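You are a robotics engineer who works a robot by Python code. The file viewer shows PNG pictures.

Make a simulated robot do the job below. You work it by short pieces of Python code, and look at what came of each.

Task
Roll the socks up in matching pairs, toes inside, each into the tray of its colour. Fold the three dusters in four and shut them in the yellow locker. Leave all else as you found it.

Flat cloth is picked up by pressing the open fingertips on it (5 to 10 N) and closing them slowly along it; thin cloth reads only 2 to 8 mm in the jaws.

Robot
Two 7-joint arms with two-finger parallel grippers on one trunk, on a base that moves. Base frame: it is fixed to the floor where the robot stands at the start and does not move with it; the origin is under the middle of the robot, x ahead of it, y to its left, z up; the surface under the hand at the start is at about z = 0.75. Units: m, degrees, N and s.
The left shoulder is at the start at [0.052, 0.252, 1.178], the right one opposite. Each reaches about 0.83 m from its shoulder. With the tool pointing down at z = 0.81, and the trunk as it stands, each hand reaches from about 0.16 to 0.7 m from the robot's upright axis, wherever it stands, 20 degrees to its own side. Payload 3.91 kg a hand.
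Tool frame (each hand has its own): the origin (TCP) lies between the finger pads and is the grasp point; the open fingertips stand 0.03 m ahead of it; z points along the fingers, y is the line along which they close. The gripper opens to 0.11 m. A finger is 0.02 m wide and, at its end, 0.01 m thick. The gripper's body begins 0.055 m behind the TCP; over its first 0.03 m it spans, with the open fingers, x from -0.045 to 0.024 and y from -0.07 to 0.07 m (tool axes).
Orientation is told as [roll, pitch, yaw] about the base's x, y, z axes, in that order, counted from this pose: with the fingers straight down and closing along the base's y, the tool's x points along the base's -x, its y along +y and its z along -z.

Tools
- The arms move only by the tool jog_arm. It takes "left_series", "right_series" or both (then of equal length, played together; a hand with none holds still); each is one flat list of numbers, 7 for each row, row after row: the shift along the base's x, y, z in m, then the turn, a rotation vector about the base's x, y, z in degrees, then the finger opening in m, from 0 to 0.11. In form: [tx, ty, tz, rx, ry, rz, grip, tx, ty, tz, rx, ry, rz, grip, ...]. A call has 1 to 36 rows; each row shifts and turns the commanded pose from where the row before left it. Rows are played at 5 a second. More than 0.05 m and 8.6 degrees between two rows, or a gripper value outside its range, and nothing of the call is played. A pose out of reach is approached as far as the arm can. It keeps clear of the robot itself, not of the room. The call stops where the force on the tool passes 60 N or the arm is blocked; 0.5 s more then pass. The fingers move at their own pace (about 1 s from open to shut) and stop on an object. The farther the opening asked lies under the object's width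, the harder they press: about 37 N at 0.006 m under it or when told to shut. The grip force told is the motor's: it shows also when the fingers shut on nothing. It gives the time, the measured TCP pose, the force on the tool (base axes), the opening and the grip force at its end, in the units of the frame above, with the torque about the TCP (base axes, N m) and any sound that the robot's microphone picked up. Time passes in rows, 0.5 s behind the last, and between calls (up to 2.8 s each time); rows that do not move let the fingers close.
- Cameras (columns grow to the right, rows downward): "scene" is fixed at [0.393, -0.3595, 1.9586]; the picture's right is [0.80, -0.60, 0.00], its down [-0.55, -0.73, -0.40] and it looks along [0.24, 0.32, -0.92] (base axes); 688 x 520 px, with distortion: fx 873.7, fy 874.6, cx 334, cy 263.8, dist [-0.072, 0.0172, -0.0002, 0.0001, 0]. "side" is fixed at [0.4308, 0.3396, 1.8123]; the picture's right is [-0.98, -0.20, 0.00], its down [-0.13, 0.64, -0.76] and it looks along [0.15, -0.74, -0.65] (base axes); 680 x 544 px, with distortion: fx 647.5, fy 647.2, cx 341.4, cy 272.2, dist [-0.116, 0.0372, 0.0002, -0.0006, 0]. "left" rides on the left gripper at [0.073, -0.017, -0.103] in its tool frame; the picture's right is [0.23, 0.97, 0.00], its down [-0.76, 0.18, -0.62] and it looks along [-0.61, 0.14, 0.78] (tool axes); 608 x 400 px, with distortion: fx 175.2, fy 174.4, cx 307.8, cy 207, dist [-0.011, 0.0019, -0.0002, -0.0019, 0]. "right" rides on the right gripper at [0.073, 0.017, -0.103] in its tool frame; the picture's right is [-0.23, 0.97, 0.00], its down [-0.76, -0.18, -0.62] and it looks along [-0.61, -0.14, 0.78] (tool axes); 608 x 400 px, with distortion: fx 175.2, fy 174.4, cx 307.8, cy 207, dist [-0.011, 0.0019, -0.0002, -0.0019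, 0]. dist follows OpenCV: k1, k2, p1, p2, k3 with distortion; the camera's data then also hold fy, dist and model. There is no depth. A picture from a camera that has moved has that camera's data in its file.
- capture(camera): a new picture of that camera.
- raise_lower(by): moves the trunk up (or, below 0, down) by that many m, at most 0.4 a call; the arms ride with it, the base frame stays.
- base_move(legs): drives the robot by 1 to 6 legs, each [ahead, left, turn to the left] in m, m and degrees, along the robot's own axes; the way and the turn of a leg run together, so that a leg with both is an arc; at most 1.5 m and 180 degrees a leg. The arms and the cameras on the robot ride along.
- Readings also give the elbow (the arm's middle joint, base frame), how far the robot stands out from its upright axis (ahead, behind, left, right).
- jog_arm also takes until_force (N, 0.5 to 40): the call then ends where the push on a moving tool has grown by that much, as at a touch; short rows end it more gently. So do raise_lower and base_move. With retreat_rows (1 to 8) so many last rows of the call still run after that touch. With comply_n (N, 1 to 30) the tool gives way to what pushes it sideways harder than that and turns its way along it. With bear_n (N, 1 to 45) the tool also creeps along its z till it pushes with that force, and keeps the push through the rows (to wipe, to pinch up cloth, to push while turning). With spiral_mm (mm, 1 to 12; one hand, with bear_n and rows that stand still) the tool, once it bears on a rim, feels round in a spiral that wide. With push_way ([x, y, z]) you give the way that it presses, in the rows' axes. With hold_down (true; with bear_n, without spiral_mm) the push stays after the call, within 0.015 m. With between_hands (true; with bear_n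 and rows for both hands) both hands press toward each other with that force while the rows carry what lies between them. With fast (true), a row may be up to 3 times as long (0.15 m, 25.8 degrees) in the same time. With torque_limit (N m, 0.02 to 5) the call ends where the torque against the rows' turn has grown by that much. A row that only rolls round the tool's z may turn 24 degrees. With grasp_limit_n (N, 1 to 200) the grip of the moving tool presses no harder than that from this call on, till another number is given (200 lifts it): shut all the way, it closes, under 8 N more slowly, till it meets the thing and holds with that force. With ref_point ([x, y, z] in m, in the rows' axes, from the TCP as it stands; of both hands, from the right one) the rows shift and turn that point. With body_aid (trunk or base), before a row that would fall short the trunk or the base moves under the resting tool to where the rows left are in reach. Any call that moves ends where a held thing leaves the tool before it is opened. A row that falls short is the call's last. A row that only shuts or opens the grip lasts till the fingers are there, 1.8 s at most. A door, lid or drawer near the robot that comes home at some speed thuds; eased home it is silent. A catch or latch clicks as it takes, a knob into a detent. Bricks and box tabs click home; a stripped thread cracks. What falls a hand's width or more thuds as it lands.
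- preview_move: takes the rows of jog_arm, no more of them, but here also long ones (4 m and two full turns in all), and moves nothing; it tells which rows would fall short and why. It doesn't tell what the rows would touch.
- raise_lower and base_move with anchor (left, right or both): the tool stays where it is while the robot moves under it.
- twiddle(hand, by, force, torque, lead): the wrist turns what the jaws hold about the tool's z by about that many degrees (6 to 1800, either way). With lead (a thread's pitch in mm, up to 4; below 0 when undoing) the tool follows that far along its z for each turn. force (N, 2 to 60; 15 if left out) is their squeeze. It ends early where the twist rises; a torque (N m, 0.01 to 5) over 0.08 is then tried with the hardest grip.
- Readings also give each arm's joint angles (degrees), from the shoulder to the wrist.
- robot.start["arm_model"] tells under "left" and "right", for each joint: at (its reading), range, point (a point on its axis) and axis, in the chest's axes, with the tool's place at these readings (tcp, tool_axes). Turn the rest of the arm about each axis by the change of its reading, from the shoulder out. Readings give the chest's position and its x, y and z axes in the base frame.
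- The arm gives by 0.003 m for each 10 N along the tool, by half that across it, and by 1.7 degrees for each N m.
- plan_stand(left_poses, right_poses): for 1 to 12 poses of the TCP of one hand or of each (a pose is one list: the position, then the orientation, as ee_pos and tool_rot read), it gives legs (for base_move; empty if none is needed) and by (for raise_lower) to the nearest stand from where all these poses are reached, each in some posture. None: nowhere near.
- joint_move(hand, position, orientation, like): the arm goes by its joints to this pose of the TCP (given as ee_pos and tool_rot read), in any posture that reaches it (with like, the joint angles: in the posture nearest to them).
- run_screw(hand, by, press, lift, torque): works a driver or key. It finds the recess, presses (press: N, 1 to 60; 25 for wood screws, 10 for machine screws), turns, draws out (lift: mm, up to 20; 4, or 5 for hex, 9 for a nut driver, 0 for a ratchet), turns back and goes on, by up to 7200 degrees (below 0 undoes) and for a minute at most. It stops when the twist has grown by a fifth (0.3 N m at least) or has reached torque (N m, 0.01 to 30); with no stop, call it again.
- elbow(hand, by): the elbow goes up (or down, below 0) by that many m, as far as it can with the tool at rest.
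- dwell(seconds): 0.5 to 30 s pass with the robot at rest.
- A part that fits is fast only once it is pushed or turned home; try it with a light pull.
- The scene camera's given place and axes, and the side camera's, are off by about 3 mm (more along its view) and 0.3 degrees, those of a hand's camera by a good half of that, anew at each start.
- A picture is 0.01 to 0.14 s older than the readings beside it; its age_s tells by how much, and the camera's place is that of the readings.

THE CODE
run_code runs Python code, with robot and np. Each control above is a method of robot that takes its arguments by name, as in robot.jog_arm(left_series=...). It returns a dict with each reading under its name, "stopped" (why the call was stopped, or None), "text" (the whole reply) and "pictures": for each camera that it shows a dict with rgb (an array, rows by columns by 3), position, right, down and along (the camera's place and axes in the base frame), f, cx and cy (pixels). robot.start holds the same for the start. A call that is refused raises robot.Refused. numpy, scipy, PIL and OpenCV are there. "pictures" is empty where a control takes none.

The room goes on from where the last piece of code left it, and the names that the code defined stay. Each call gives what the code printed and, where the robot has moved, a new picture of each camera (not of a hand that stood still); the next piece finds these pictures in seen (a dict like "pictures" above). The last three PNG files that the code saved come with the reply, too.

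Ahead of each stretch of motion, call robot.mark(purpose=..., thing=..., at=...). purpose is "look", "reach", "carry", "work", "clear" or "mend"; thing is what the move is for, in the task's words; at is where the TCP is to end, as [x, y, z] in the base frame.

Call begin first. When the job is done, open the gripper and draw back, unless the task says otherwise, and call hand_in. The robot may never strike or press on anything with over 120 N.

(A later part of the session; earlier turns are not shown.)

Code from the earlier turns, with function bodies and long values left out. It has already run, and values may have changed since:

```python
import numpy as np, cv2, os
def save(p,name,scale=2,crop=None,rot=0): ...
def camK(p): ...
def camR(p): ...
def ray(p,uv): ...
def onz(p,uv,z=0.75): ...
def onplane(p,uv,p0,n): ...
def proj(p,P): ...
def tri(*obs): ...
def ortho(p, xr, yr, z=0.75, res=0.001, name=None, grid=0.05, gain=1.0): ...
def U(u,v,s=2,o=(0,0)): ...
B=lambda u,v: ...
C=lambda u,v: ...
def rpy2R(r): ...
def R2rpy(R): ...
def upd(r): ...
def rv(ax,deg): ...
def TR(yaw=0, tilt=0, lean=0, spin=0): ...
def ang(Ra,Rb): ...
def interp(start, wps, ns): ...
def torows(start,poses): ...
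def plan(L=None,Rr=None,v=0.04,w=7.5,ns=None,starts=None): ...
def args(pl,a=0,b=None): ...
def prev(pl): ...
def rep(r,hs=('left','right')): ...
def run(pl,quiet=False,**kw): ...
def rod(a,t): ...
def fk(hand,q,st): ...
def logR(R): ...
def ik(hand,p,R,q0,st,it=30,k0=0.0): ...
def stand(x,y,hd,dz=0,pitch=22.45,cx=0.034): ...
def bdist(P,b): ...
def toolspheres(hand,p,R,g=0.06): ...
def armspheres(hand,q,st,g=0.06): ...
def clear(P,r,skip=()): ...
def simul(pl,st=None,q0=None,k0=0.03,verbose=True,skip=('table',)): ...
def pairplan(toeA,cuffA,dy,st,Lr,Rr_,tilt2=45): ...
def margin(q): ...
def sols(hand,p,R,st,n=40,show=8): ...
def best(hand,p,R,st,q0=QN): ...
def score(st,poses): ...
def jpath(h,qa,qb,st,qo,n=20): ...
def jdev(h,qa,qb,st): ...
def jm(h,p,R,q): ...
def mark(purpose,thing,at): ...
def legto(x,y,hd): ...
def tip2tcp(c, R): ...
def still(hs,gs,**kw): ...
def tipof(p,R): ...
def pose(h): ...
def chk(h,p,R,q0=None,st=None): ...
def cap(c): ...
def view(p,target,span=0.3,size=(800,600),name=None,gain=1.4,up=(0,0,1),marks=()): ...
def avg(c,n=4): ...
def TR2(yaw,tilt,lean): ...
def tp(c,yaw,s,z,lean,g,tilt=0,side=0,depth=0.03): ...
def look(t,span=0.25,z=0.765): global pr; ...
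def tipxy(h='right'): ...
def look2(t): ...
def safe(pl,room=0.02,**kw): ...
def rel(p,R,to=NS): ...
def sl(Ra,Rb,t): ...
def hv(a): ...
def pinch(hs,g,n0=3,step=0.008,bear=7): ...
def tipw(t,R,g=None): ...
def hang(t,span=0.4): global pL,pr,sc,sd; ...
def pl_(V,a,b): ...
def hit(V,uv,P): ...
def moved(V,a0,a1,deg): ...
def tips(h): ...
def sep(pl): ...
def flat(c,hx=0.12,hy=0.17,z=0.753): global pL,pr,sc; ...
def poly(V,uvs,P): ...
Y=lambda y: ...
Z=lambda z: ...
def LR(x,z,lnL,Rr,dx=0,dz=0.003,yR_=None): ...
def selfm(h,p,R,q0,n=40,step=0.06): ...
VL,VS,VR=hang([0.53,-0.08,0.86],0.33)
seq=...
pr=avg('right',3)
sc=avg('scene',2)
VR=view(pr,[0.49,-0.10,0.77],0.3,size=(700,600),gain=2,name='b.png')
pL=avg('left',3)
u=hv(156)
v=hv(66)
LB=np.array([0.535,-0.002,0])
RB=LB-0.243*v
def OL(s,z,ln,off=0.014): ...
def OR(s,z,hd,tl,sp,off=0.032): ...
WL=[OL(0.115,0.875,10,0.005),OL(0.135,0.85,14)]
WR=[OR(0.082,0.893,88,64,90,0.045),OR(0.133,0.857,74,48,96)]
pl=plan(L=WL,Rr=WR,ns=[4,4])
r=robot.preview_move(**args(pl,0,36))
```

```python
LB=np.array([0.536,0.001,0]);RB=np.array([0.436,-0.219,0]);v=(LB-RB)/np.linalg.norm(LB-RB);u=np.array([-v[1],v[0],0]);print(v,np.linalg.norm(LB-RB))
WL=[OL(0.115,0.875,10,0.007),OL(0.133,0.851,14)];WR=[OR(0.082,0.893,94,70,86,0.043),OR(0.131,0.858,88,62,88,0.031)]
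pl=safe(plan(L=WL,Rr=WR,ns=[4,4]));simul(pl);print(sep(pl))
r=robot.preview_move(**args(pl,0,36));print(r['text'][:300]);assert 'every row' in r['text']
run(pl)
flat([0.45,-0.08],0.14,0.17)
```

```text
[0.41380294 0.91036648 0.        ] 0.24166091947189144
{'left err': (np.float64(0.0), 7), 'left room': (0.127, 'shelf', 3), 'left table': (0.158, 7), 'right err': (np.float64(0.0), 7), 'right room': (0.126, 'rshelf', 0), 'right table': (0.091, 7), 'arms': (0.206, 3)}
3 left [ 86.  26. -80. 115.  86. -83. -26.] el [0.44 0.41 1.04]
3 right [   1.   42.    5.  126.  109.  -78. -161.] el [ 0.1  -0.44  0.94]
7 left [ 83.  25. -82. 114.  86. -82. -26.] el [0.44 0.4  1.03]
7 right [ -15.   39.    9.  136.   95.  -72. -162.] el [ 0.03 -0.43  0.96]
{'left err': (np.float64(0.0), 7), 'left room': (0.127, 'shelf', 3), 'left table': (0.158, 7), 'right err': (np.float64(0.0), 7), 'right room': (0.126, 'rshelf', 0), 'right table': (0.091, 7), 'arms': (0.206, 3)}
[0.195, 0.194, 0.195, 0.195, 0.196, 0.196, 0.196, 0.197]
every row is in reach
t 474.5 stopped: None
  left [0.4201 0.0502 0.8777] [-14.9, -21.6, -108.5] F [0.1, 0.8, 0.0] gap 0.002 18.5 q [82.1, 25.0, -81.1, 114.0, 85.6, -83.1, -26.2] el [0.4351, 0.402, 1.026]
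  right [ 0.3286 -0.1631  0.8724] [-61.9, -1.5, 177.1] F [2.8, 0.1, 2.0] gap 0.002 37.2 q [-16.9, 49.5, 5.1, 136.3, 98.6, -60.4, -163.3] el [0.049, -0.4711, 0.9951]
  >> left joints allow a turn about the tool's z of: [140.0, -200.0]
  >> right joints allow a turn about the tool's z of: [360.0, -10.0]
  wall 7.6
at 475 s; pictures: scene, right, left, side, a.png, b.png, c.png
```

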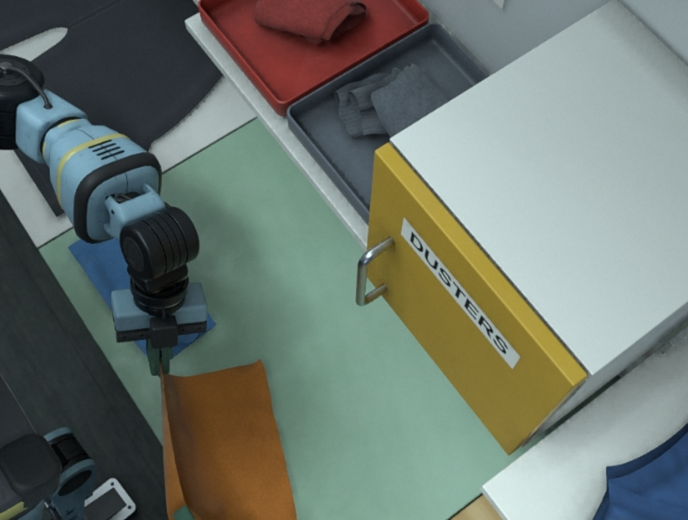

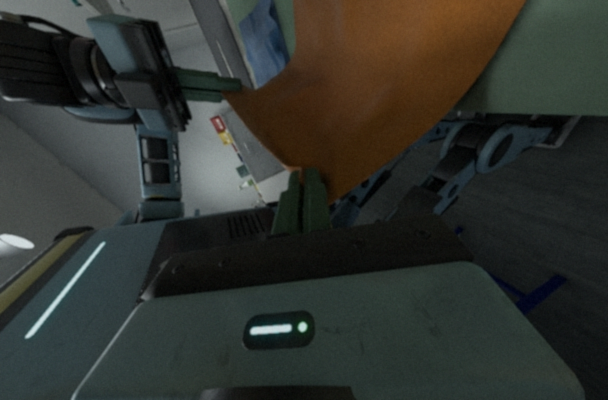

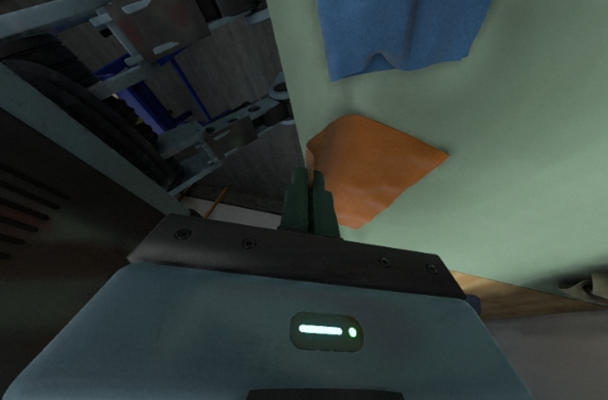

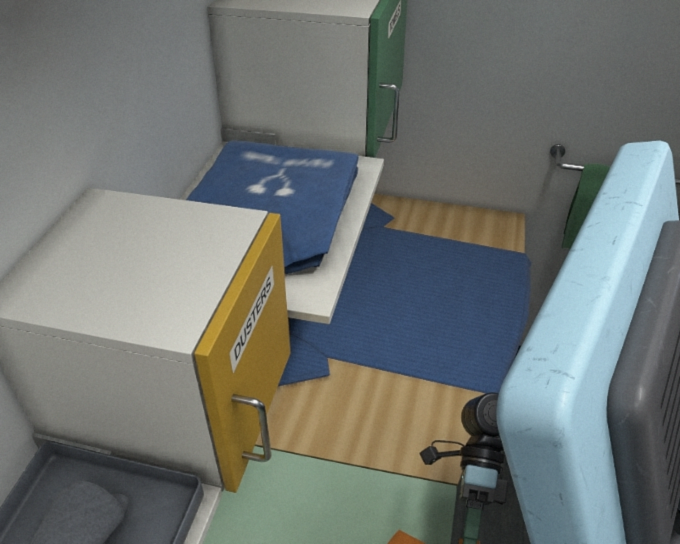

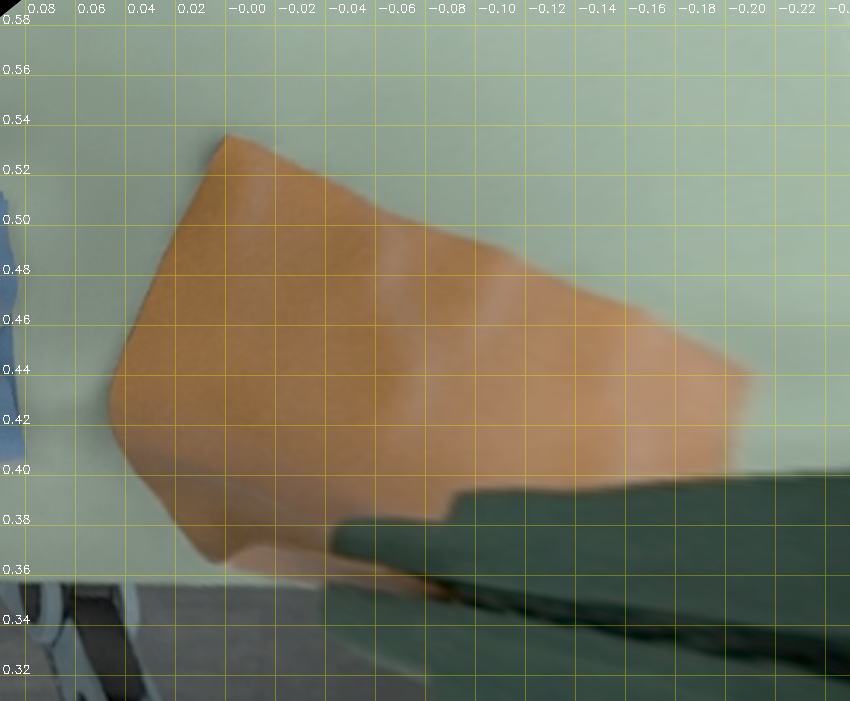

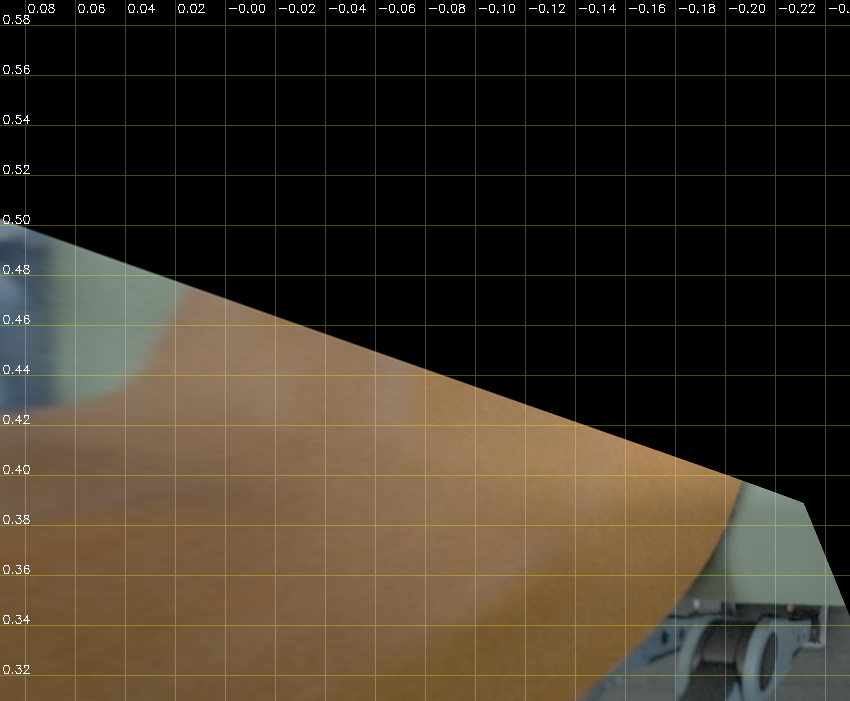

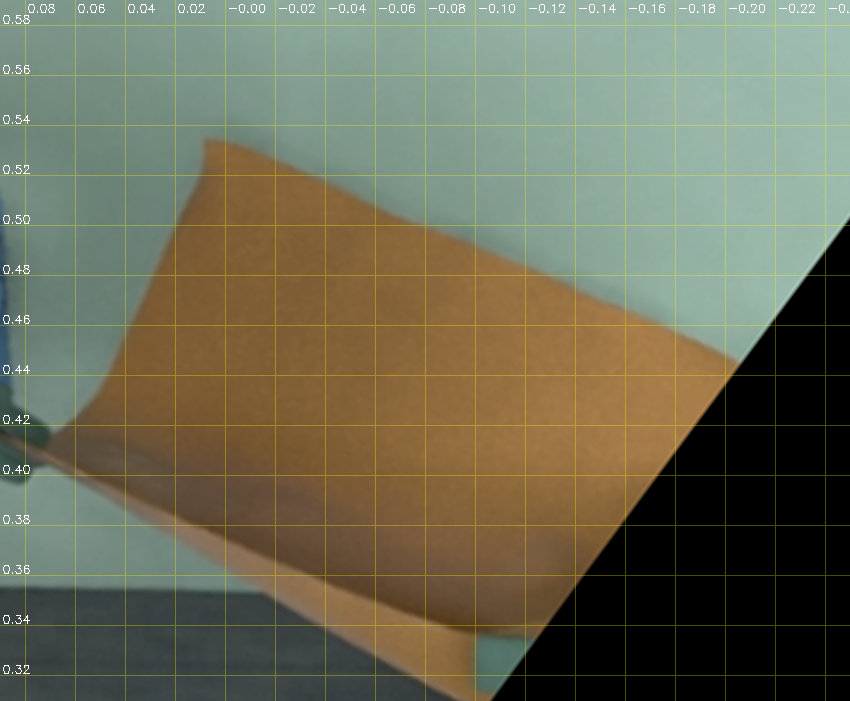

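```python
sd=avg('side',3);print(onz(sd,(398,531),0.753))
LB=np.array([0.5345,0.000,0]);RB=np.array([0.438,-0.217,0]);v=(LB-RB)/np.linalg.norm(LB-RB);u=np.array([-v[1],v[0],0])
WL=[OL(0.122,0.838,18),OL(0.085,0.828,28),OL(0.05,0.803,37)];WR=[OR(0.118,0.845,87,60,88,0.029),OR(0.076,0.833,82,53,88,0.028),OR(0.04,0.806,77,46,90,0.028)]
pl=safe(plan(L=WL,Rr=WR,ns=[2,3,3]),room=0.02);simul(pl);print(sep(pl))
r=robot.preview_move(**args(pl,0,36));print(r['text'][:300]);assert 'every row' in r['text']
run(pl)
flat([0.45,-0.08],0.14,0.17)
```

```text
[ 0.44144616 -0.21047931  0.753     ]
{'left err': (np.float64(0.0), 7), 'left room': (0.022, 'shelf', 7), 'left table': (0.074, 7), 'right err': (np.float64(0.0), 7), 'right room': (0.19, 'rshelf', 7), 'right table': (0.07, 7), 'arms': (0.201, 7)}
1 left [ 82.  22. -82. 107.  89. -84. -29.] el [0.44 0.39 1.02]
1 right [ -14.   49.    4.  134.   96.  -61. -162.] el [ 0.06 -0.47  0.99]
4 left [ 83.  14. -82.  88.  97. -90. -36.] el [0.45 0.34 1.02]
4 right [  -8.   52.    1.  133.   89.  -59. -152.] el [ 0.08 -0.48  0.99]
7 left [ 84.   4. -83.  64. 102. -97. -47.] el [0.46 0.28 1.02]
7 right [  -1.   55.   -6.  129.   80.  -57. -144.] el [ 0.11 -0.49  0.99]
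{'left err': (np.float64(0.0), 7), 'left room': (0.022, 'shelf', 7), 'left table': (0.074, 7), 'right err': (np.float64(0.0), 7), 'right room': (0.19, 'rshelf', 7), 'right table': (0.07, 7), 'arms': (0.201, 7)}
[0.195, 0.195, 0.195, 0.195, 0.196, 0.196, 0.196, 0.196]
every row is in reach
t 476.6 stopped: None
  left [0.5022 0.011  0.825 ] [-39.3, -17.2, -100.3] F [1.1, 3.2, 0.3] gap 0.002 18.5 q [83.3, 3.9, -82.6, 64.1, 101.4, -97.4, -46.5] el [0.456, 0.2809, 1.0219]
  right [ 0.4091 -0.1962  0.8267] [-46.1, 0.0, 167.0] F [1.6, -0.8, 1.8] gap 0.002 36.6 q [-1.0, 52.1, -4.7, 129.0, 79.7, -59.4, -144.7] el [0.107, -0.4772, 0.9781]
  >> left joints allow a turn about the tool's z of: [120.0, -220.0]
  >> right joints allow a turn about the tool's z of: [330.0, -30.0]
  wall 9.8
at 477 s; pictures: scene, right, left, side, a.png, b.png, c.png
```

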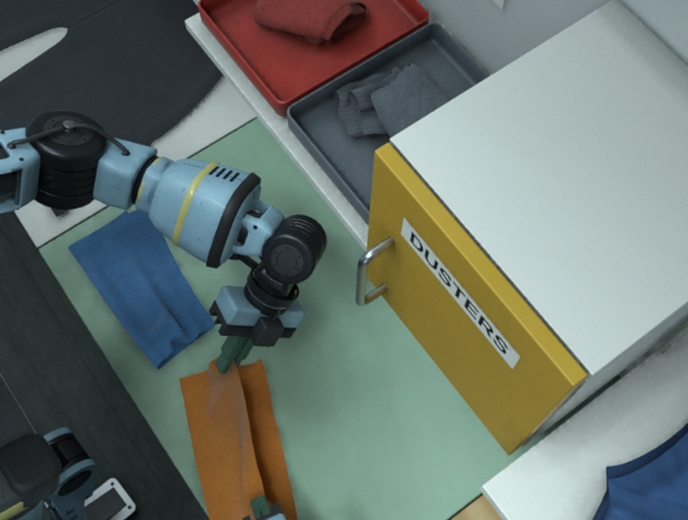

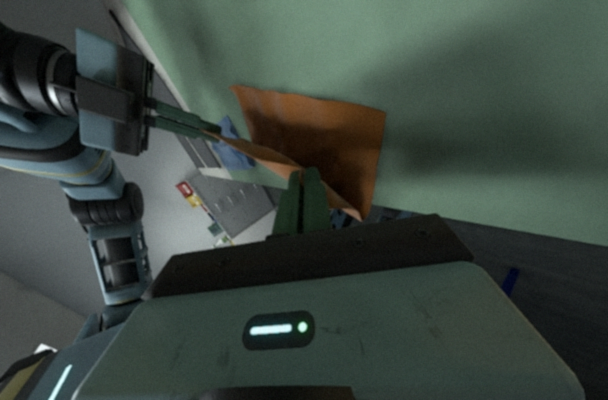

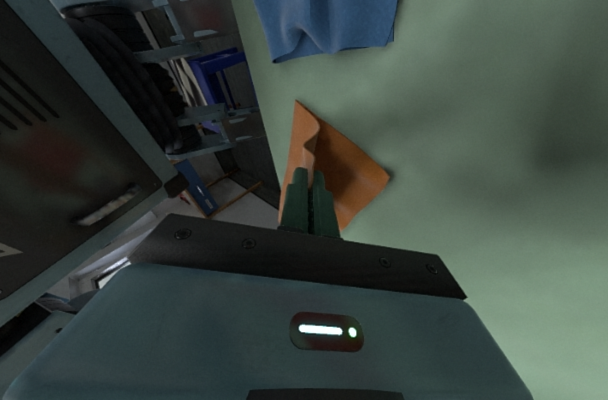

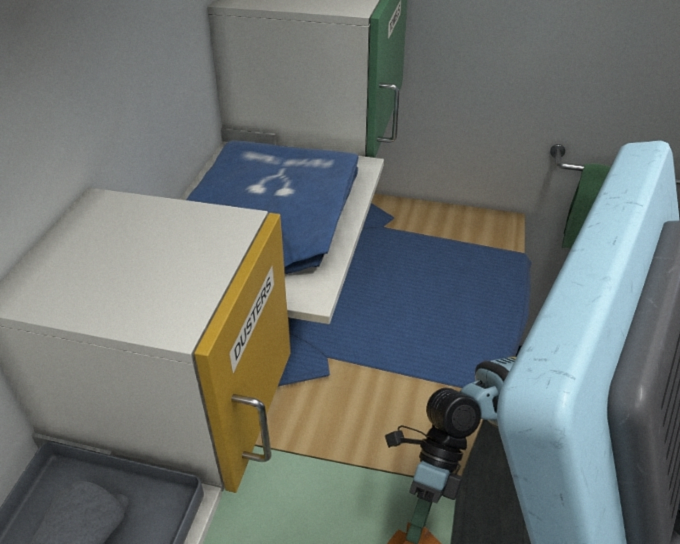

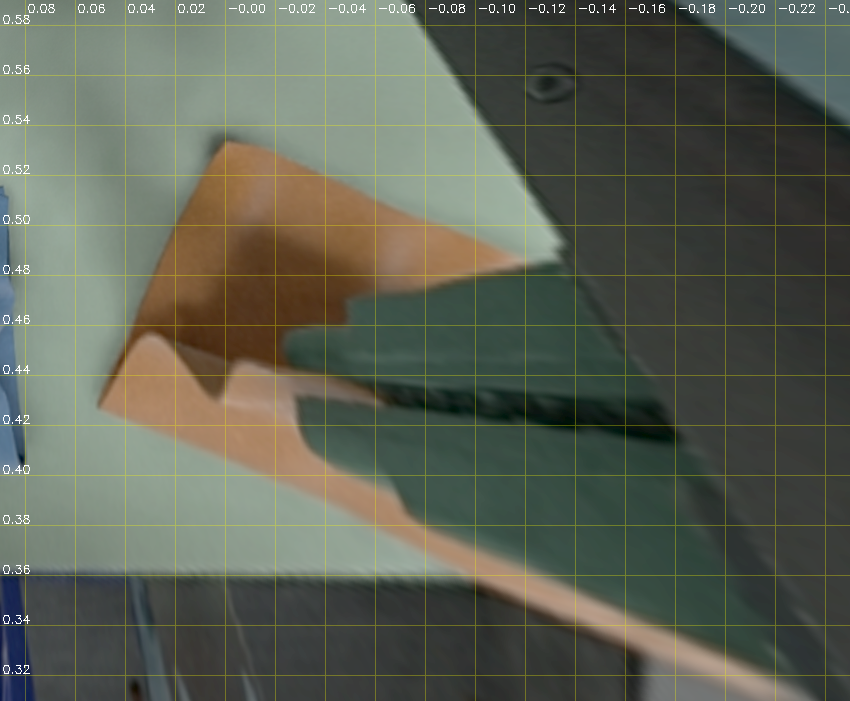

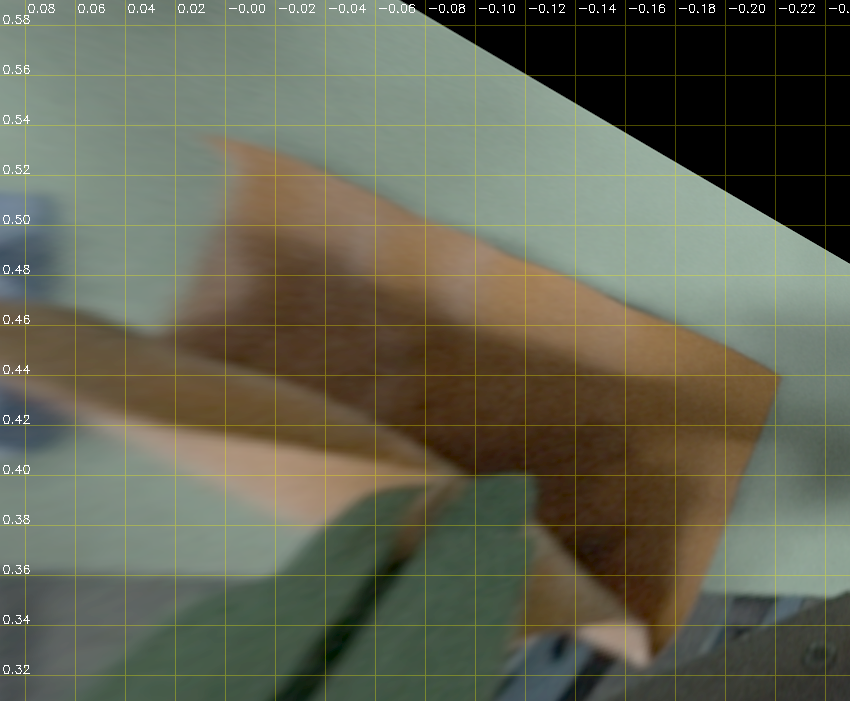

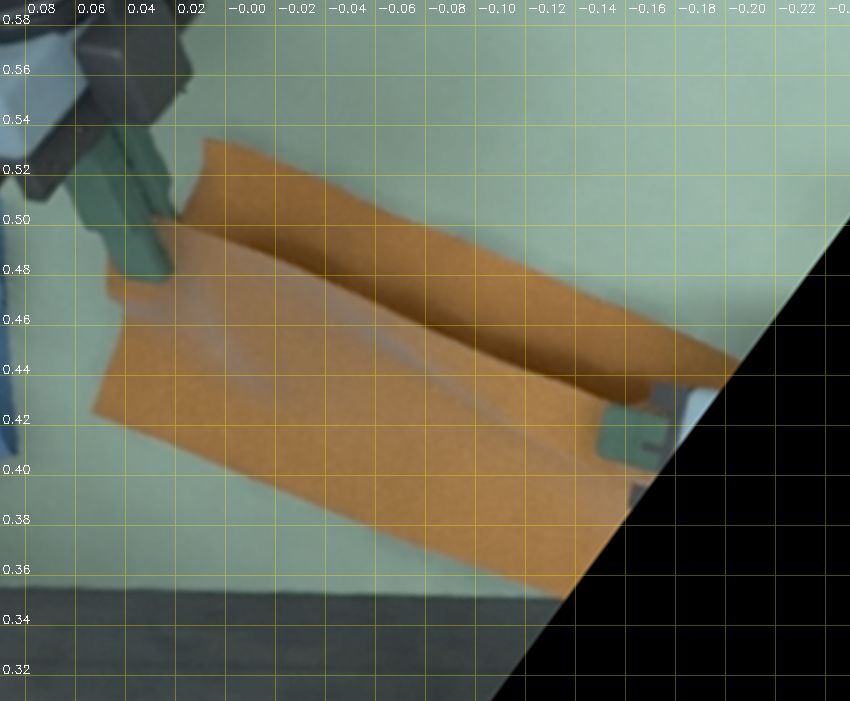

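```python
LB=np.array([0.5345,0.001,0]);RB=np.array([0.439,-0.219,0]);v=(LB-RB)/np.linalg.norm(LB-RB);u=np.array([-v[1],v[0],0])
WL=[OL(0.033,0.782,38),OL(0.026,0.768,40)];WR=[OR(0.024,0.784,72,43,90,0.028),OR(0.017,0.768,69,42,90,0.027)]
pl=safe(plan(L=WL,Rr=WR,ns=[2,2]),room=0.018);simul(pl);print(sep(pl))
run(pl)
pL=avg('left',3);pr=avg('right',3);sc=avg('scene',2)
Va=view(pL,[0.49,0.01,0.76],0.18,size=(800,600),gain=1.8,name='a.png');Vb=view(pr,[0.41,-0.19,0.76],0.16,size=(800,600),gain=2,name='b.png')
ortho(sc,(0.32,0.58),(-0.24,0.09),z=0.757,res=0.0004,grid=0.02,gain=1.4,name='c.png');
```

```text
{'left err': (np.float64(0.0), 3), 'left room': (0.028, 'shelf', 0), 'left table': (0.034, 3), 'right err': (np.float64(0.0), 3), 'right room': (0.192, 'rshelf', 0), 'right table': (0.039, 3), 'arms': (0.202, 0)}
1 left [ 83.  -1. -83.  52. 101. -98. -53.] el [0.45 0.25 1.02]
1 right [   1.   53.   -9.  127.   74.  -56. -139.] el [ 0.11 -0.48  0.98]
3 left [  83.   -6.  -84.   42.  100. -100.  -59.] el [0.45 0.22 1.02]
3 right [   2.   53.  -12.  125.   71.  -52. -136.] el [ 0.12 -0.48  0.98]
{'left err': (np.float64(0.0), 3), 'left room': (0.028, 'shelf', 0), 'left table': (0.034, 3), 'right err': (np.float64(0.0), 3), 'right room': (0.192, 'rshelf', 0), 'right table': (0.039, 3), 'arms': (0.202, 0)}
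[0.197, 0.198, 0.199, 0.199]
t 478.1 stopped: None
  left [0.5259 0.0012 0.7895] [-42.2, -16.7, -99.5] F [1.1, 3.1, 0.2] gap 0.002 18.3 q [82.5, -5.9, -83.5, 41.4, 100.0, -99.9, -58.6] el [0.4481, 0.224, 1.0209]
  right [ 0.4264 -0.2059  0.7903] [-42.0, 0.1, 159.2] F [1.9, -0.2, 1.6] gap 0.002 36.9 q [0.6, 48.8, -8.0, 125.0, 69.8, -57.1, -138.1] el [0.107, -0.464, 0.963]
  >> left joints allow a turn about the tool's z of: [110.0, -230.0]
  >> right joints allow a turn about the tool's z of: [280.0, -40.0]
  wall 5.4
at 478 s; pictures: scene, right, left, side, a.png, b.png, c.png
```

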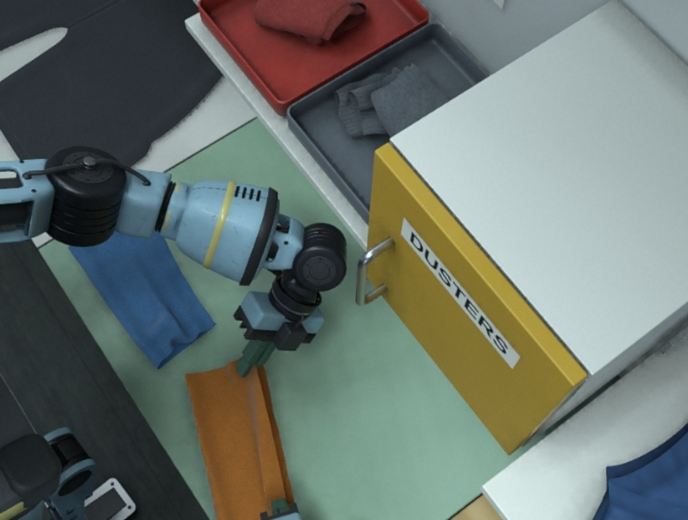

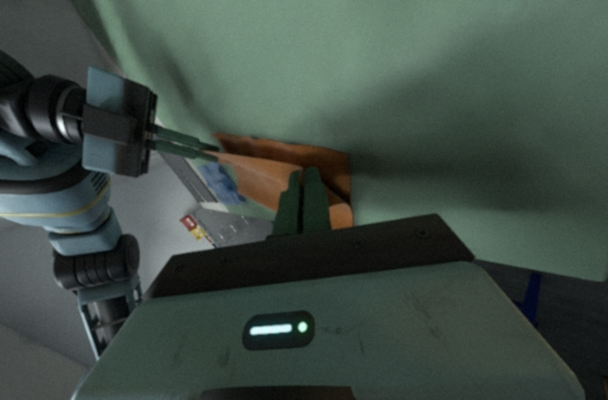

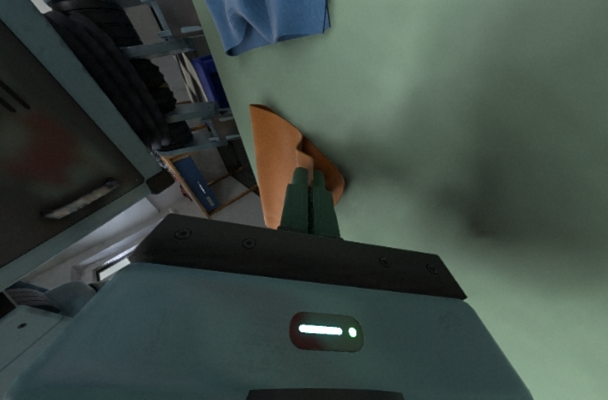

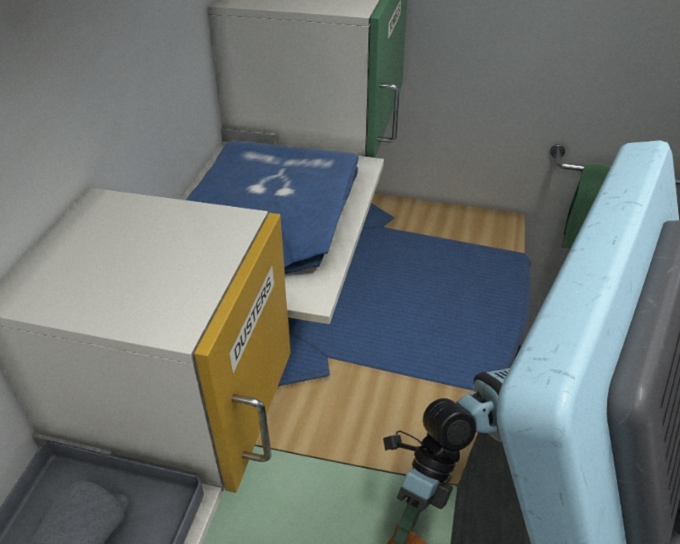

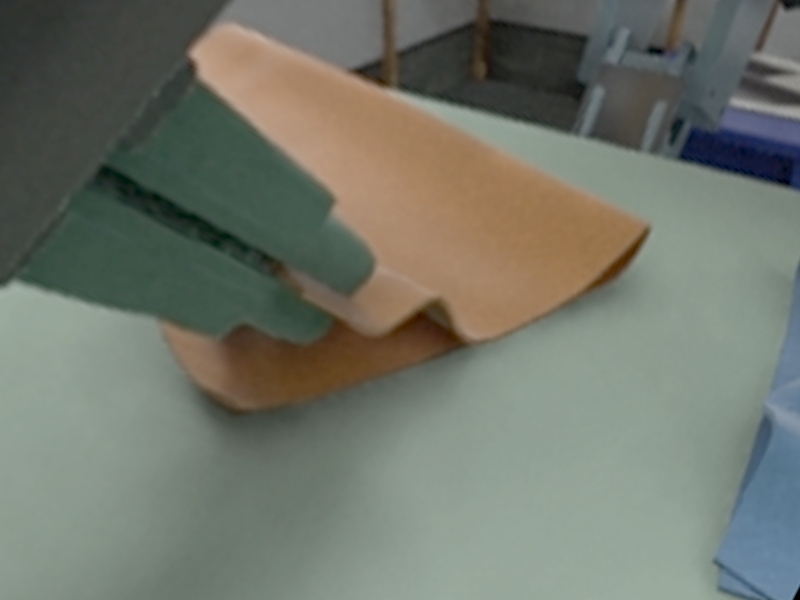

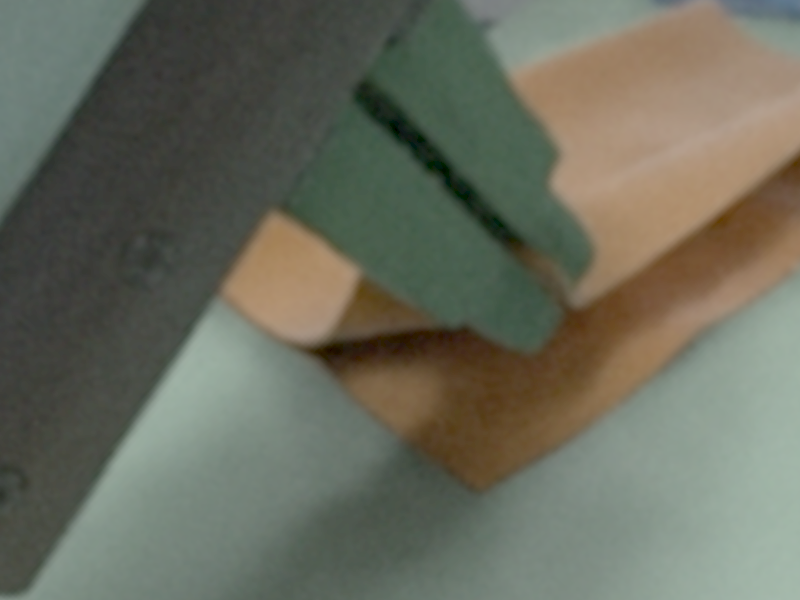

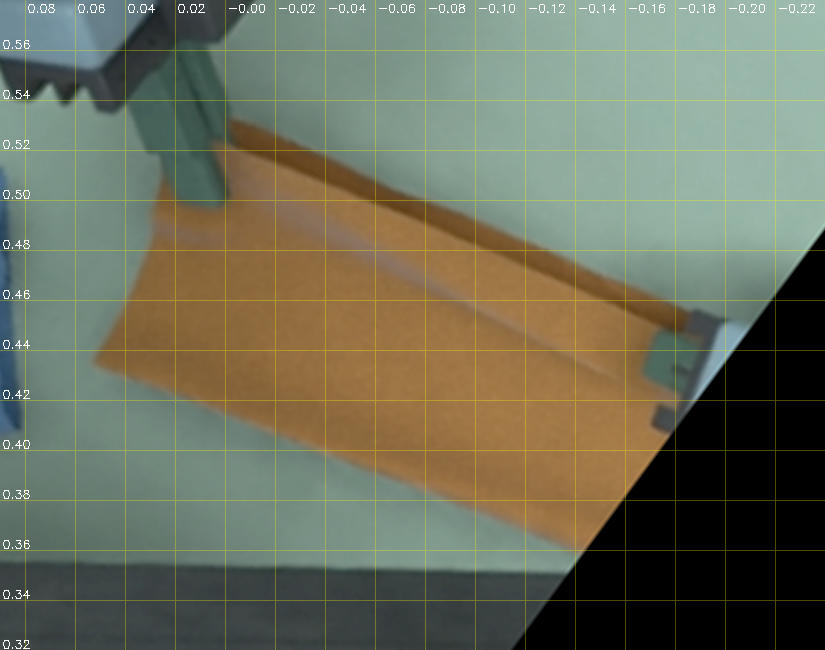

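```python
l0,L0=pose('left');r0,R0r=pose('right')
WL=[(l0-0.004*L0[:,2]+[0,0,0.006],L0,0.02),(l0-0.03*L0[:,2]+[0,0,0.006],L0,0.03),tipw([0.535,0.06,0.86],TR2(-100,35,-12),0.04)]
WR=[(r0-0.004*R0r[:,2]+[0,0,0.006],R0r,0.02),(r0-0.032*R0r[:,2]+[0,0,0.006],R0r,0.03),tipw([0.46,-0.22,0.85],TR(55,40,0,62),0.04)]
pl=safe(plan(L=WL,Rr=WR,ns=[3,2,4]),room=0.018);simul(pl)
mark('clear','orange duster',WR[-1][0])
run(pl)
flat([0.45,-0.08],0.14,0.17,z=0.757)
```

```text
{'left err': (np.float64(0.0), 9), 'left room': (-0.009, 'shelf', 6), 'left table': (0.036, 0), 'right err': (np.float64(0.0), 9), 'right room': (0.158, 'rshelf', 9), 'right table': (0.04, 0), 'arms': (0.199, 1)}
2 left [  83.   -6.  -83.   42.  100. -101.  -58.] el [0.45 0.23 1.02]
2 right [   1.   54.  -10.  126.   71.  -53. -136.] el [ 0.12 -0.48  0.98]
4 left [  86.   -7.  -82.   38.  100. -103.  -60.] el [0.46 0.22 1.04]
4 right [  -4.   61.   -5.  129.   77.  -50. -135.] el [ 0.12 -0.5   1.02]
9 left [ 79.  30. -70.  97.  93. -75. -39.] el [0.42 0.43 1.02]
9 right [ -2.  61.   2. 136.  67. -54. -83.] el [ 0.12 -0.51  1.02]
{'left err': (np.float64(0.0), 9), 'left room': (-0.009, 'shelf', 6), 'left table': (0.036, 0), 'right err': (np.float64(0.0), 9), 'right room': (0.158, 'rshelf', 9), 'right table': (0.04, 0), 'arms': (0.199, 1)}
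Traceback (most recent call last):
  File "code192", line 4, in <module>
    pl=safe(plan(L=WL,Rr=WR,ns=[3,2,4]),room=0.018);simul(pl)
  File "code83", line 8, in safe
    if not ok: simul(pl,**kw);raise RuntimeError('plan not safe')
                              ^^^^^^^^^^^^^^^^^^^^^^^^^^^^^^^^^^^
RuntimeError: plan not safe
at 478 s; pictures: none, as the robot has not moved
```

```python
tl=tips('left')
WL=[(l0-0.004*L0[:,2]+[0,0,0.006],L0,0.02),tipw(tl-0.018*u+0.004*v+[0,0,0.02],TR2(-112,24,-30),0.03),tipw([0.53,0.05,0.835],TR2(-100,35,-6),0.04)]
pl=safe(plan(L=WL,Rr=WR,ns=[3,2,4]),room=0.018);simul(pl)
mark('clear','orange duster',WR[-1][0])
run(pl)
flat([0.45,-0.08],0.14,0.17,z=0.757)
```

```text
{'left err': (np.float64(0.0), 9), 'left room': (0.011, 'shelf', 5), 'left table': (0.036, 0), 'right err': (np.float64(0.0), 9), 'right room': (0.158, 'rshelf', 9), 'right table': (0.04, 0), 'arms': (0.199, 2)}
2 left [  83.   -6.  -83.   42.  100. -101.  -58.] el [0.45 0.23 1.02]
2 right [   1.   54.  -10.  126.   71.  -53. -136.] el [ 0.12 -0.48  0.98]
4 left [ 83.   2. -80.  58.  97. -92. -52.] el [0.46 0.27 1.02]
4 right [  -4.   61.   -5.  129.   77.  -50. -135.] el [ 0.12 -0.5   1.02]
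9 left [ 76.  31. -71. 100.  86. -69. -39.] el [0.41 0.43 1.01]
9 right [ -2.  61.   2. 136.  67. -54. -83.] el [ 0.12 -0.51  1.02]
{'left err': (np.float64(0.0), 9), 'left room': (0.011, 'shelf', 5), 'left table': (0.036, 0), 'right err': (np.float64(0.0), 9), 'right room': (0.158, 'rshelf', 9), 'right table': (0.04, 0), 'arms': (0.199, 2)}
Traceback (most recent call last):
  File "code193", line 3, in <module>
    pl=safe(plan(L=WL,Rr=WR,ns=[3,2,4]),room=0.018);simul(pl)
  File "code83", line 8, in safe
    if not ok: simul(pl,**kw);raise RuntimeError('plan not safe')
                              ^^^^^^^^^^^^^^^^^^^^^^^^^^^^^^^^^^^
RuntimeError: plan not safe
at 478 s; pictures: none, as the robot has not moved
```

```python
WL=[(l0-0.004*L0[:,2]+[0,0,0.006],L0,0.02),tipw(tl-0.018*u+0.004*v+[0,0,0.018],TR2(-108,32,-31),0.03),tipw([0.53,0.05,0.83],TR2(-95,46,-6),0.04)]
pl=safe(plan(L=WL,Rr=WR,ns=[3,2,4]),room=0.018);simul(pl)
mark('clear','orange duster',WR[-1][0])
run(pl)
flat([0.45,-0.08],0.14,0.17,z=0.757)
```

```text
{'left err': (np.float64(0.0), 9), 'left room': (0.028, 'shelf', 5), 'left table': (0.037, 0), 'right err': (np.float64(0.0), 9), 'right room': (0.158, 'rshelf', 9), 'right table': (0.04, 0), 'arms': (0.199, 1)}
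2 left [  83.   -6.  -83.   42.  100. -101.  -58.] el [0.45 0.23 1.02]
2 right [   1.   54.  -10.  126.   71.  -53. -136.] el [ 0.12 -0.48  0.98]
4 left [ 79.   7. -76.  61. 100. -88. -51.] el [0.45 0.3  1.01]
4 right [  -4.   61.   -5.  129.   77.  -50. -135.] el [ 0.12 -0.5   1.02]
9 left [ 67.  34. -65. 101.  89. -60. -43.] el [0.38 0.45 0.98]
9 right [ -2.  61.   2. 136.  67. -54. -83.] el [ 0.12 -0.51  1.02]
{'left err': (np.float64(0.0), 9), 'left room': (0.028, 'shelf', 5), 'left table': (0.037, 0), 'right err': (np.float64(0.0), 9), 'right room': (0.158, 'rshelf', 9), 'right table': (0.04, 0), 'arms': (0.199, 1)}
t 480.9 stopped: None
  left [0.5351 0.072  0.8505] [-8.6, -45.6, -89.0] F [-0.4, 0.5, -0.6] gap 0.0406 0.1 q [70.3, 35.3, -69.1, 101.0, 91.0, -57.9, -43.5] el [0.3819, 0.458, 0.9962]
  right [ 0.449  -0.2368  0.8735] [-36.6, -17.7, 122.4] F [1.5, -0.4, 1.6] gap 0.0409 0.1 q [-1.0, 49.5, 6.6, 136.0, 66.1, -65.8, -87.9] el [0.1049, -0.471, 0.972]
  >> left joints allow a turn about the tool's z of: [120.0, -210.0]
  >> right joints allow a turn about the tool's z of: [290.0, -100.0]
  wall 6.6
at 481 s; pictures: scene, right, left, side, a.png, b.png, c.png
```

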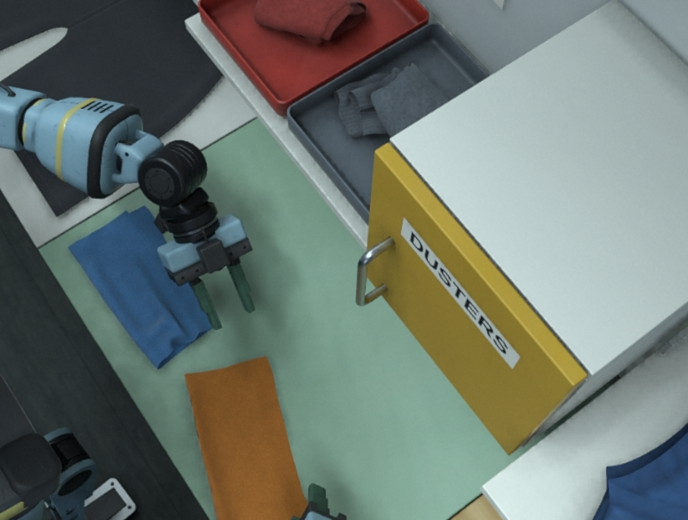

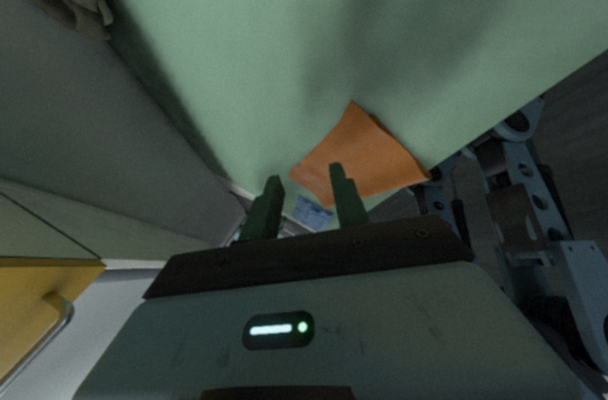

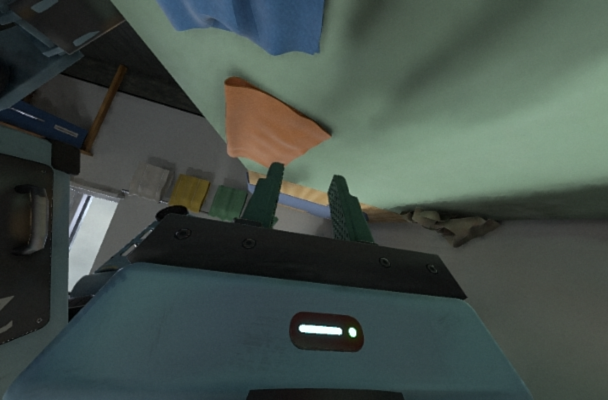

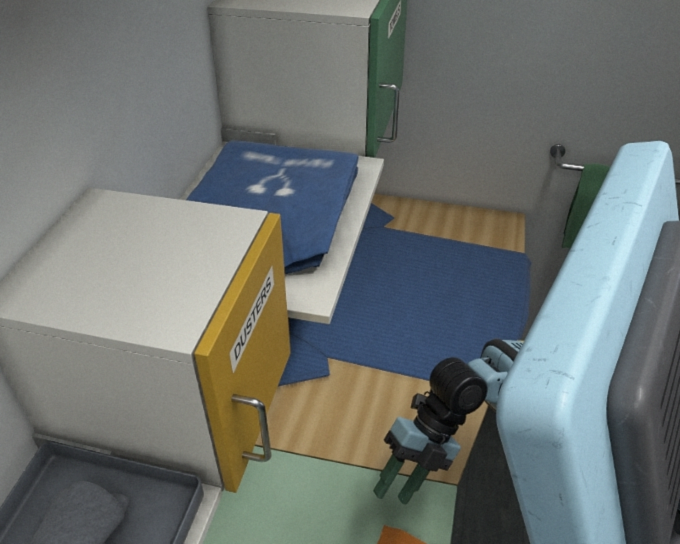

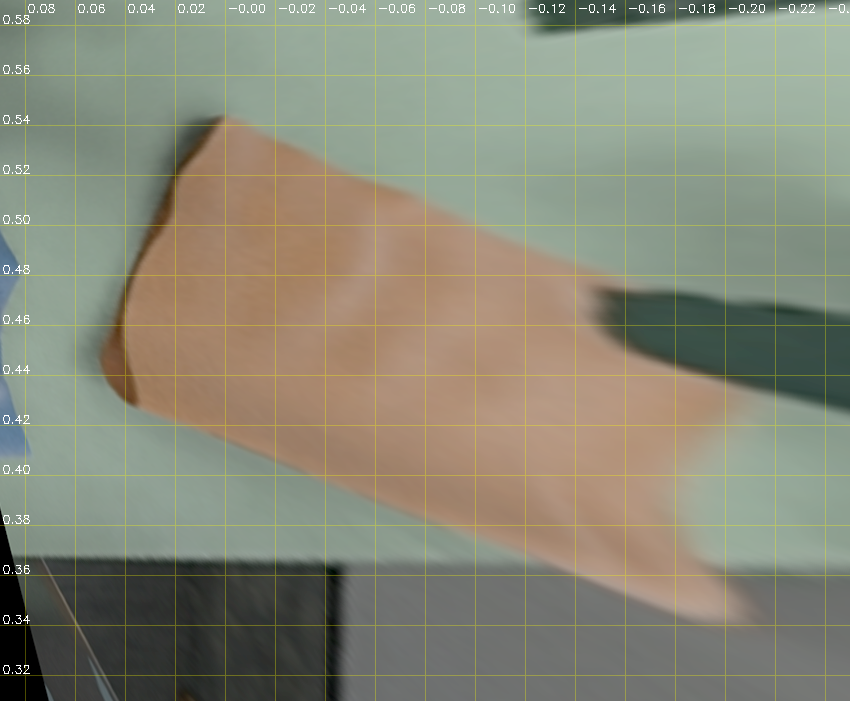

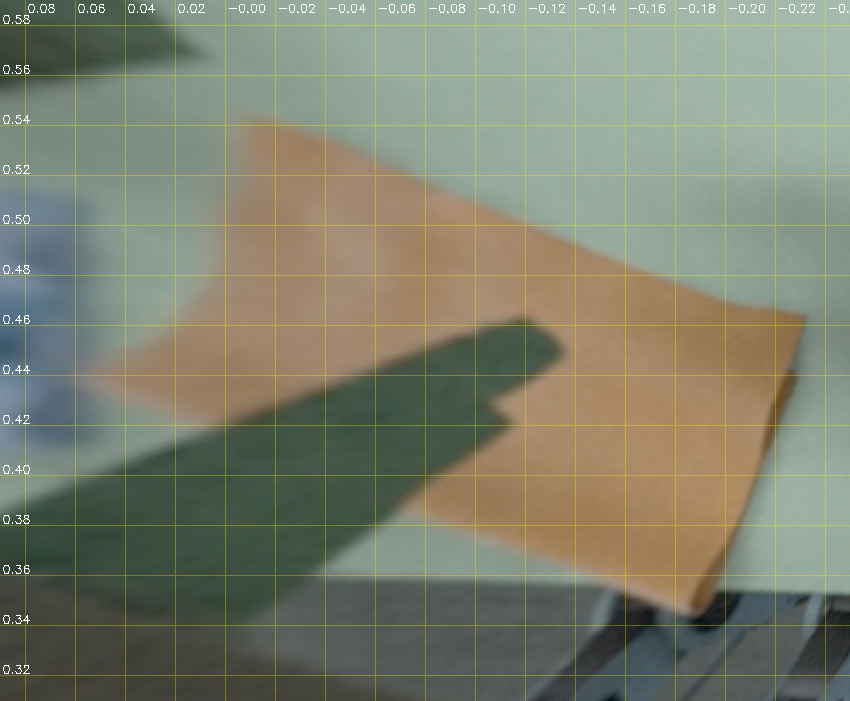

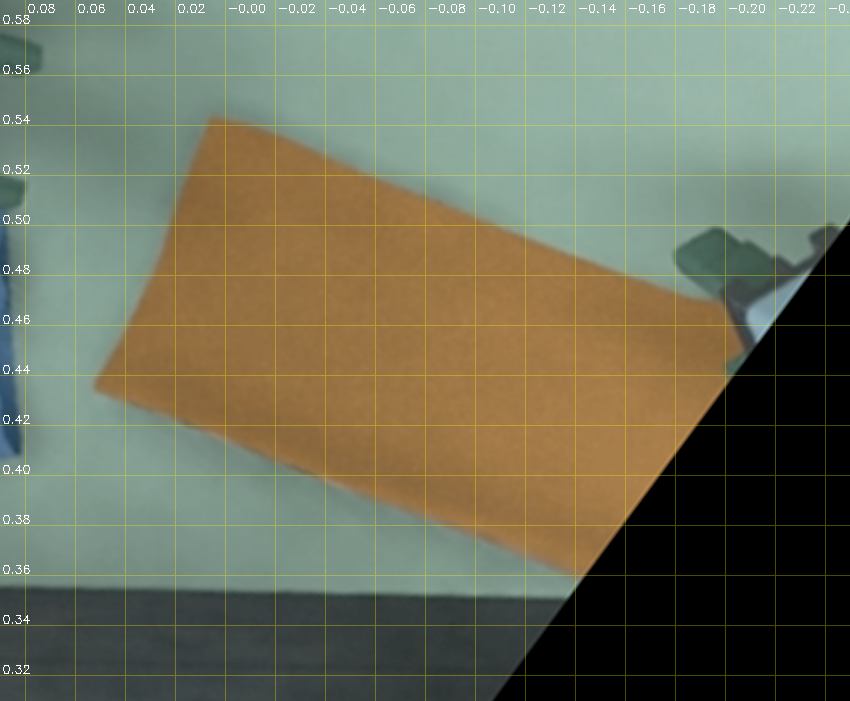

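```python
RE=TR(-3,40);r0,R0r=pose('right')
WR=[(np.array([0.58,-0.22,0.87]),sl(R0r,RE,0.6),0.06),(np.array([0.715,-0.195,0.845]),RE,0.075)]
l0,L0=pose('left')
WL=[(np.array([0.52,0.11,0.88]),TR(-85,60),0.045),(np.array([0.50,0.15,0.91]),TR(-80,72),0.045)]
pl=safe(plan(L=WL,Rr=WR,w=8.4));simul(pl)
mark('reach','beige duster',WR[-1][0])
run(pl)
pr=avg('right',6)
Vg1=view(pr,[0.86,-0.2,0.775],0.26,size=(1000,600),gain=2.6,name='a.png')
```

```text
{'left err': (np.float64(0.0), 13), 'left room': (0.074, 'shelf', 0), 'left table': (0.101, 4), 'right err': (np.float64(0.0), 13), 'right room': (0.019, 'locker', 13), 'right table': (0.076, 13), 'arms': (0.261, 7)}
7 left [ 56.  47. -57. 114.  92. -43. -47.] el [0.31 0.51 0.98]
7 right [ 21.  26.  -6. 126.  28. -73. -22.] el [ 0.19 -0.36  0.88]
13 left [ 40.  54. -44. 119. 107. -36. -62.] el [0.25 0.54 0.98]
13 right [ 44.   6. -11.  96.   0. -77.  14.] el [ 0.31 -0.25  0.88]
{'left err': (np.float64(0.0), 13), 'left room': (0.074, 'shelf', 0), 'left table': (0.101, 4), 'right err': (np.float64(0.0), 13), 'right room': (0.019, 'locker', 13), 'right table': (0.076, 13), 'arms': (0.261, 7)}
Traceback (most recent call last):
  File "code195", line 5, in <module>
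    pl=safe(plan(L=WL,Rr=WR,w=8.4));simul(pl)
  File "code83", line 8, in safe
    if not ok: simul(pl,**kw);raise RuntimeError('plan not safe')
                              ^^^^^^^^^^^^^^^^^^^^^^^^^^^^^^^^^^^
RuntimeError: plan not safe
at 481 s; pictures: none, as the robot has not moved
```

```python
WR=[(np.array([0.58,-0.22,0.865]),sl(R0r,RE,0.6),0.06),(np.array([0.725,-0.195,0.835]),RE,0.08)]
pl=safe(plan(L=WL,Rr=WR,w=8.4))
mark('reach','beige duster',WR[-1][0])
run(pl)
pr=avg('right',6)
Vg1=view(pr,[0.86,-0.2,0.775],0.26,size=(1000,600),gain=2.6,name='a.png')
```

```text
{'left err': (np.float64(0.0), 13), 'left room': (0.074, 'shelf', 0), 'left table': (0.101, 4), 'right err': (np.float64(0.0), 13), 'right room': (0.02, 'locker', 13), 'right table': (0.076, 12), 'arms': (0.26, 7)}
t 484.2 stopped: None
  left [0.5002 0.1503 0.9098] [0.6, -71.9, -80.3] F [-1.5, -1.6, -0.5] gap 0.0434 0.0 q [46.0, 56.8, -51.3, 119.6, 111.5, -31.2, -64.3] el [0.2599, 0.5539, 1.003]
  right [ 0.7252 -0.194   0.8353] [0.2, -40.1, -2.8] F [0.6, 0.1, 0.2] gap 0.0798 0.1 q [43.7, -3.6, -0.9, 92.7, -5.6, -74.1, 3.3] el [0.3109, -0.194, 0.8819]
  >> left joints allow a turn about the tool's z of: [110.0, -280.0]
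  >> right joints allow a turn about the tool's z of: [30.0, -290.0]
  wall 3.1
at 484 s; pictures: scene, right, left, side, a.png
```

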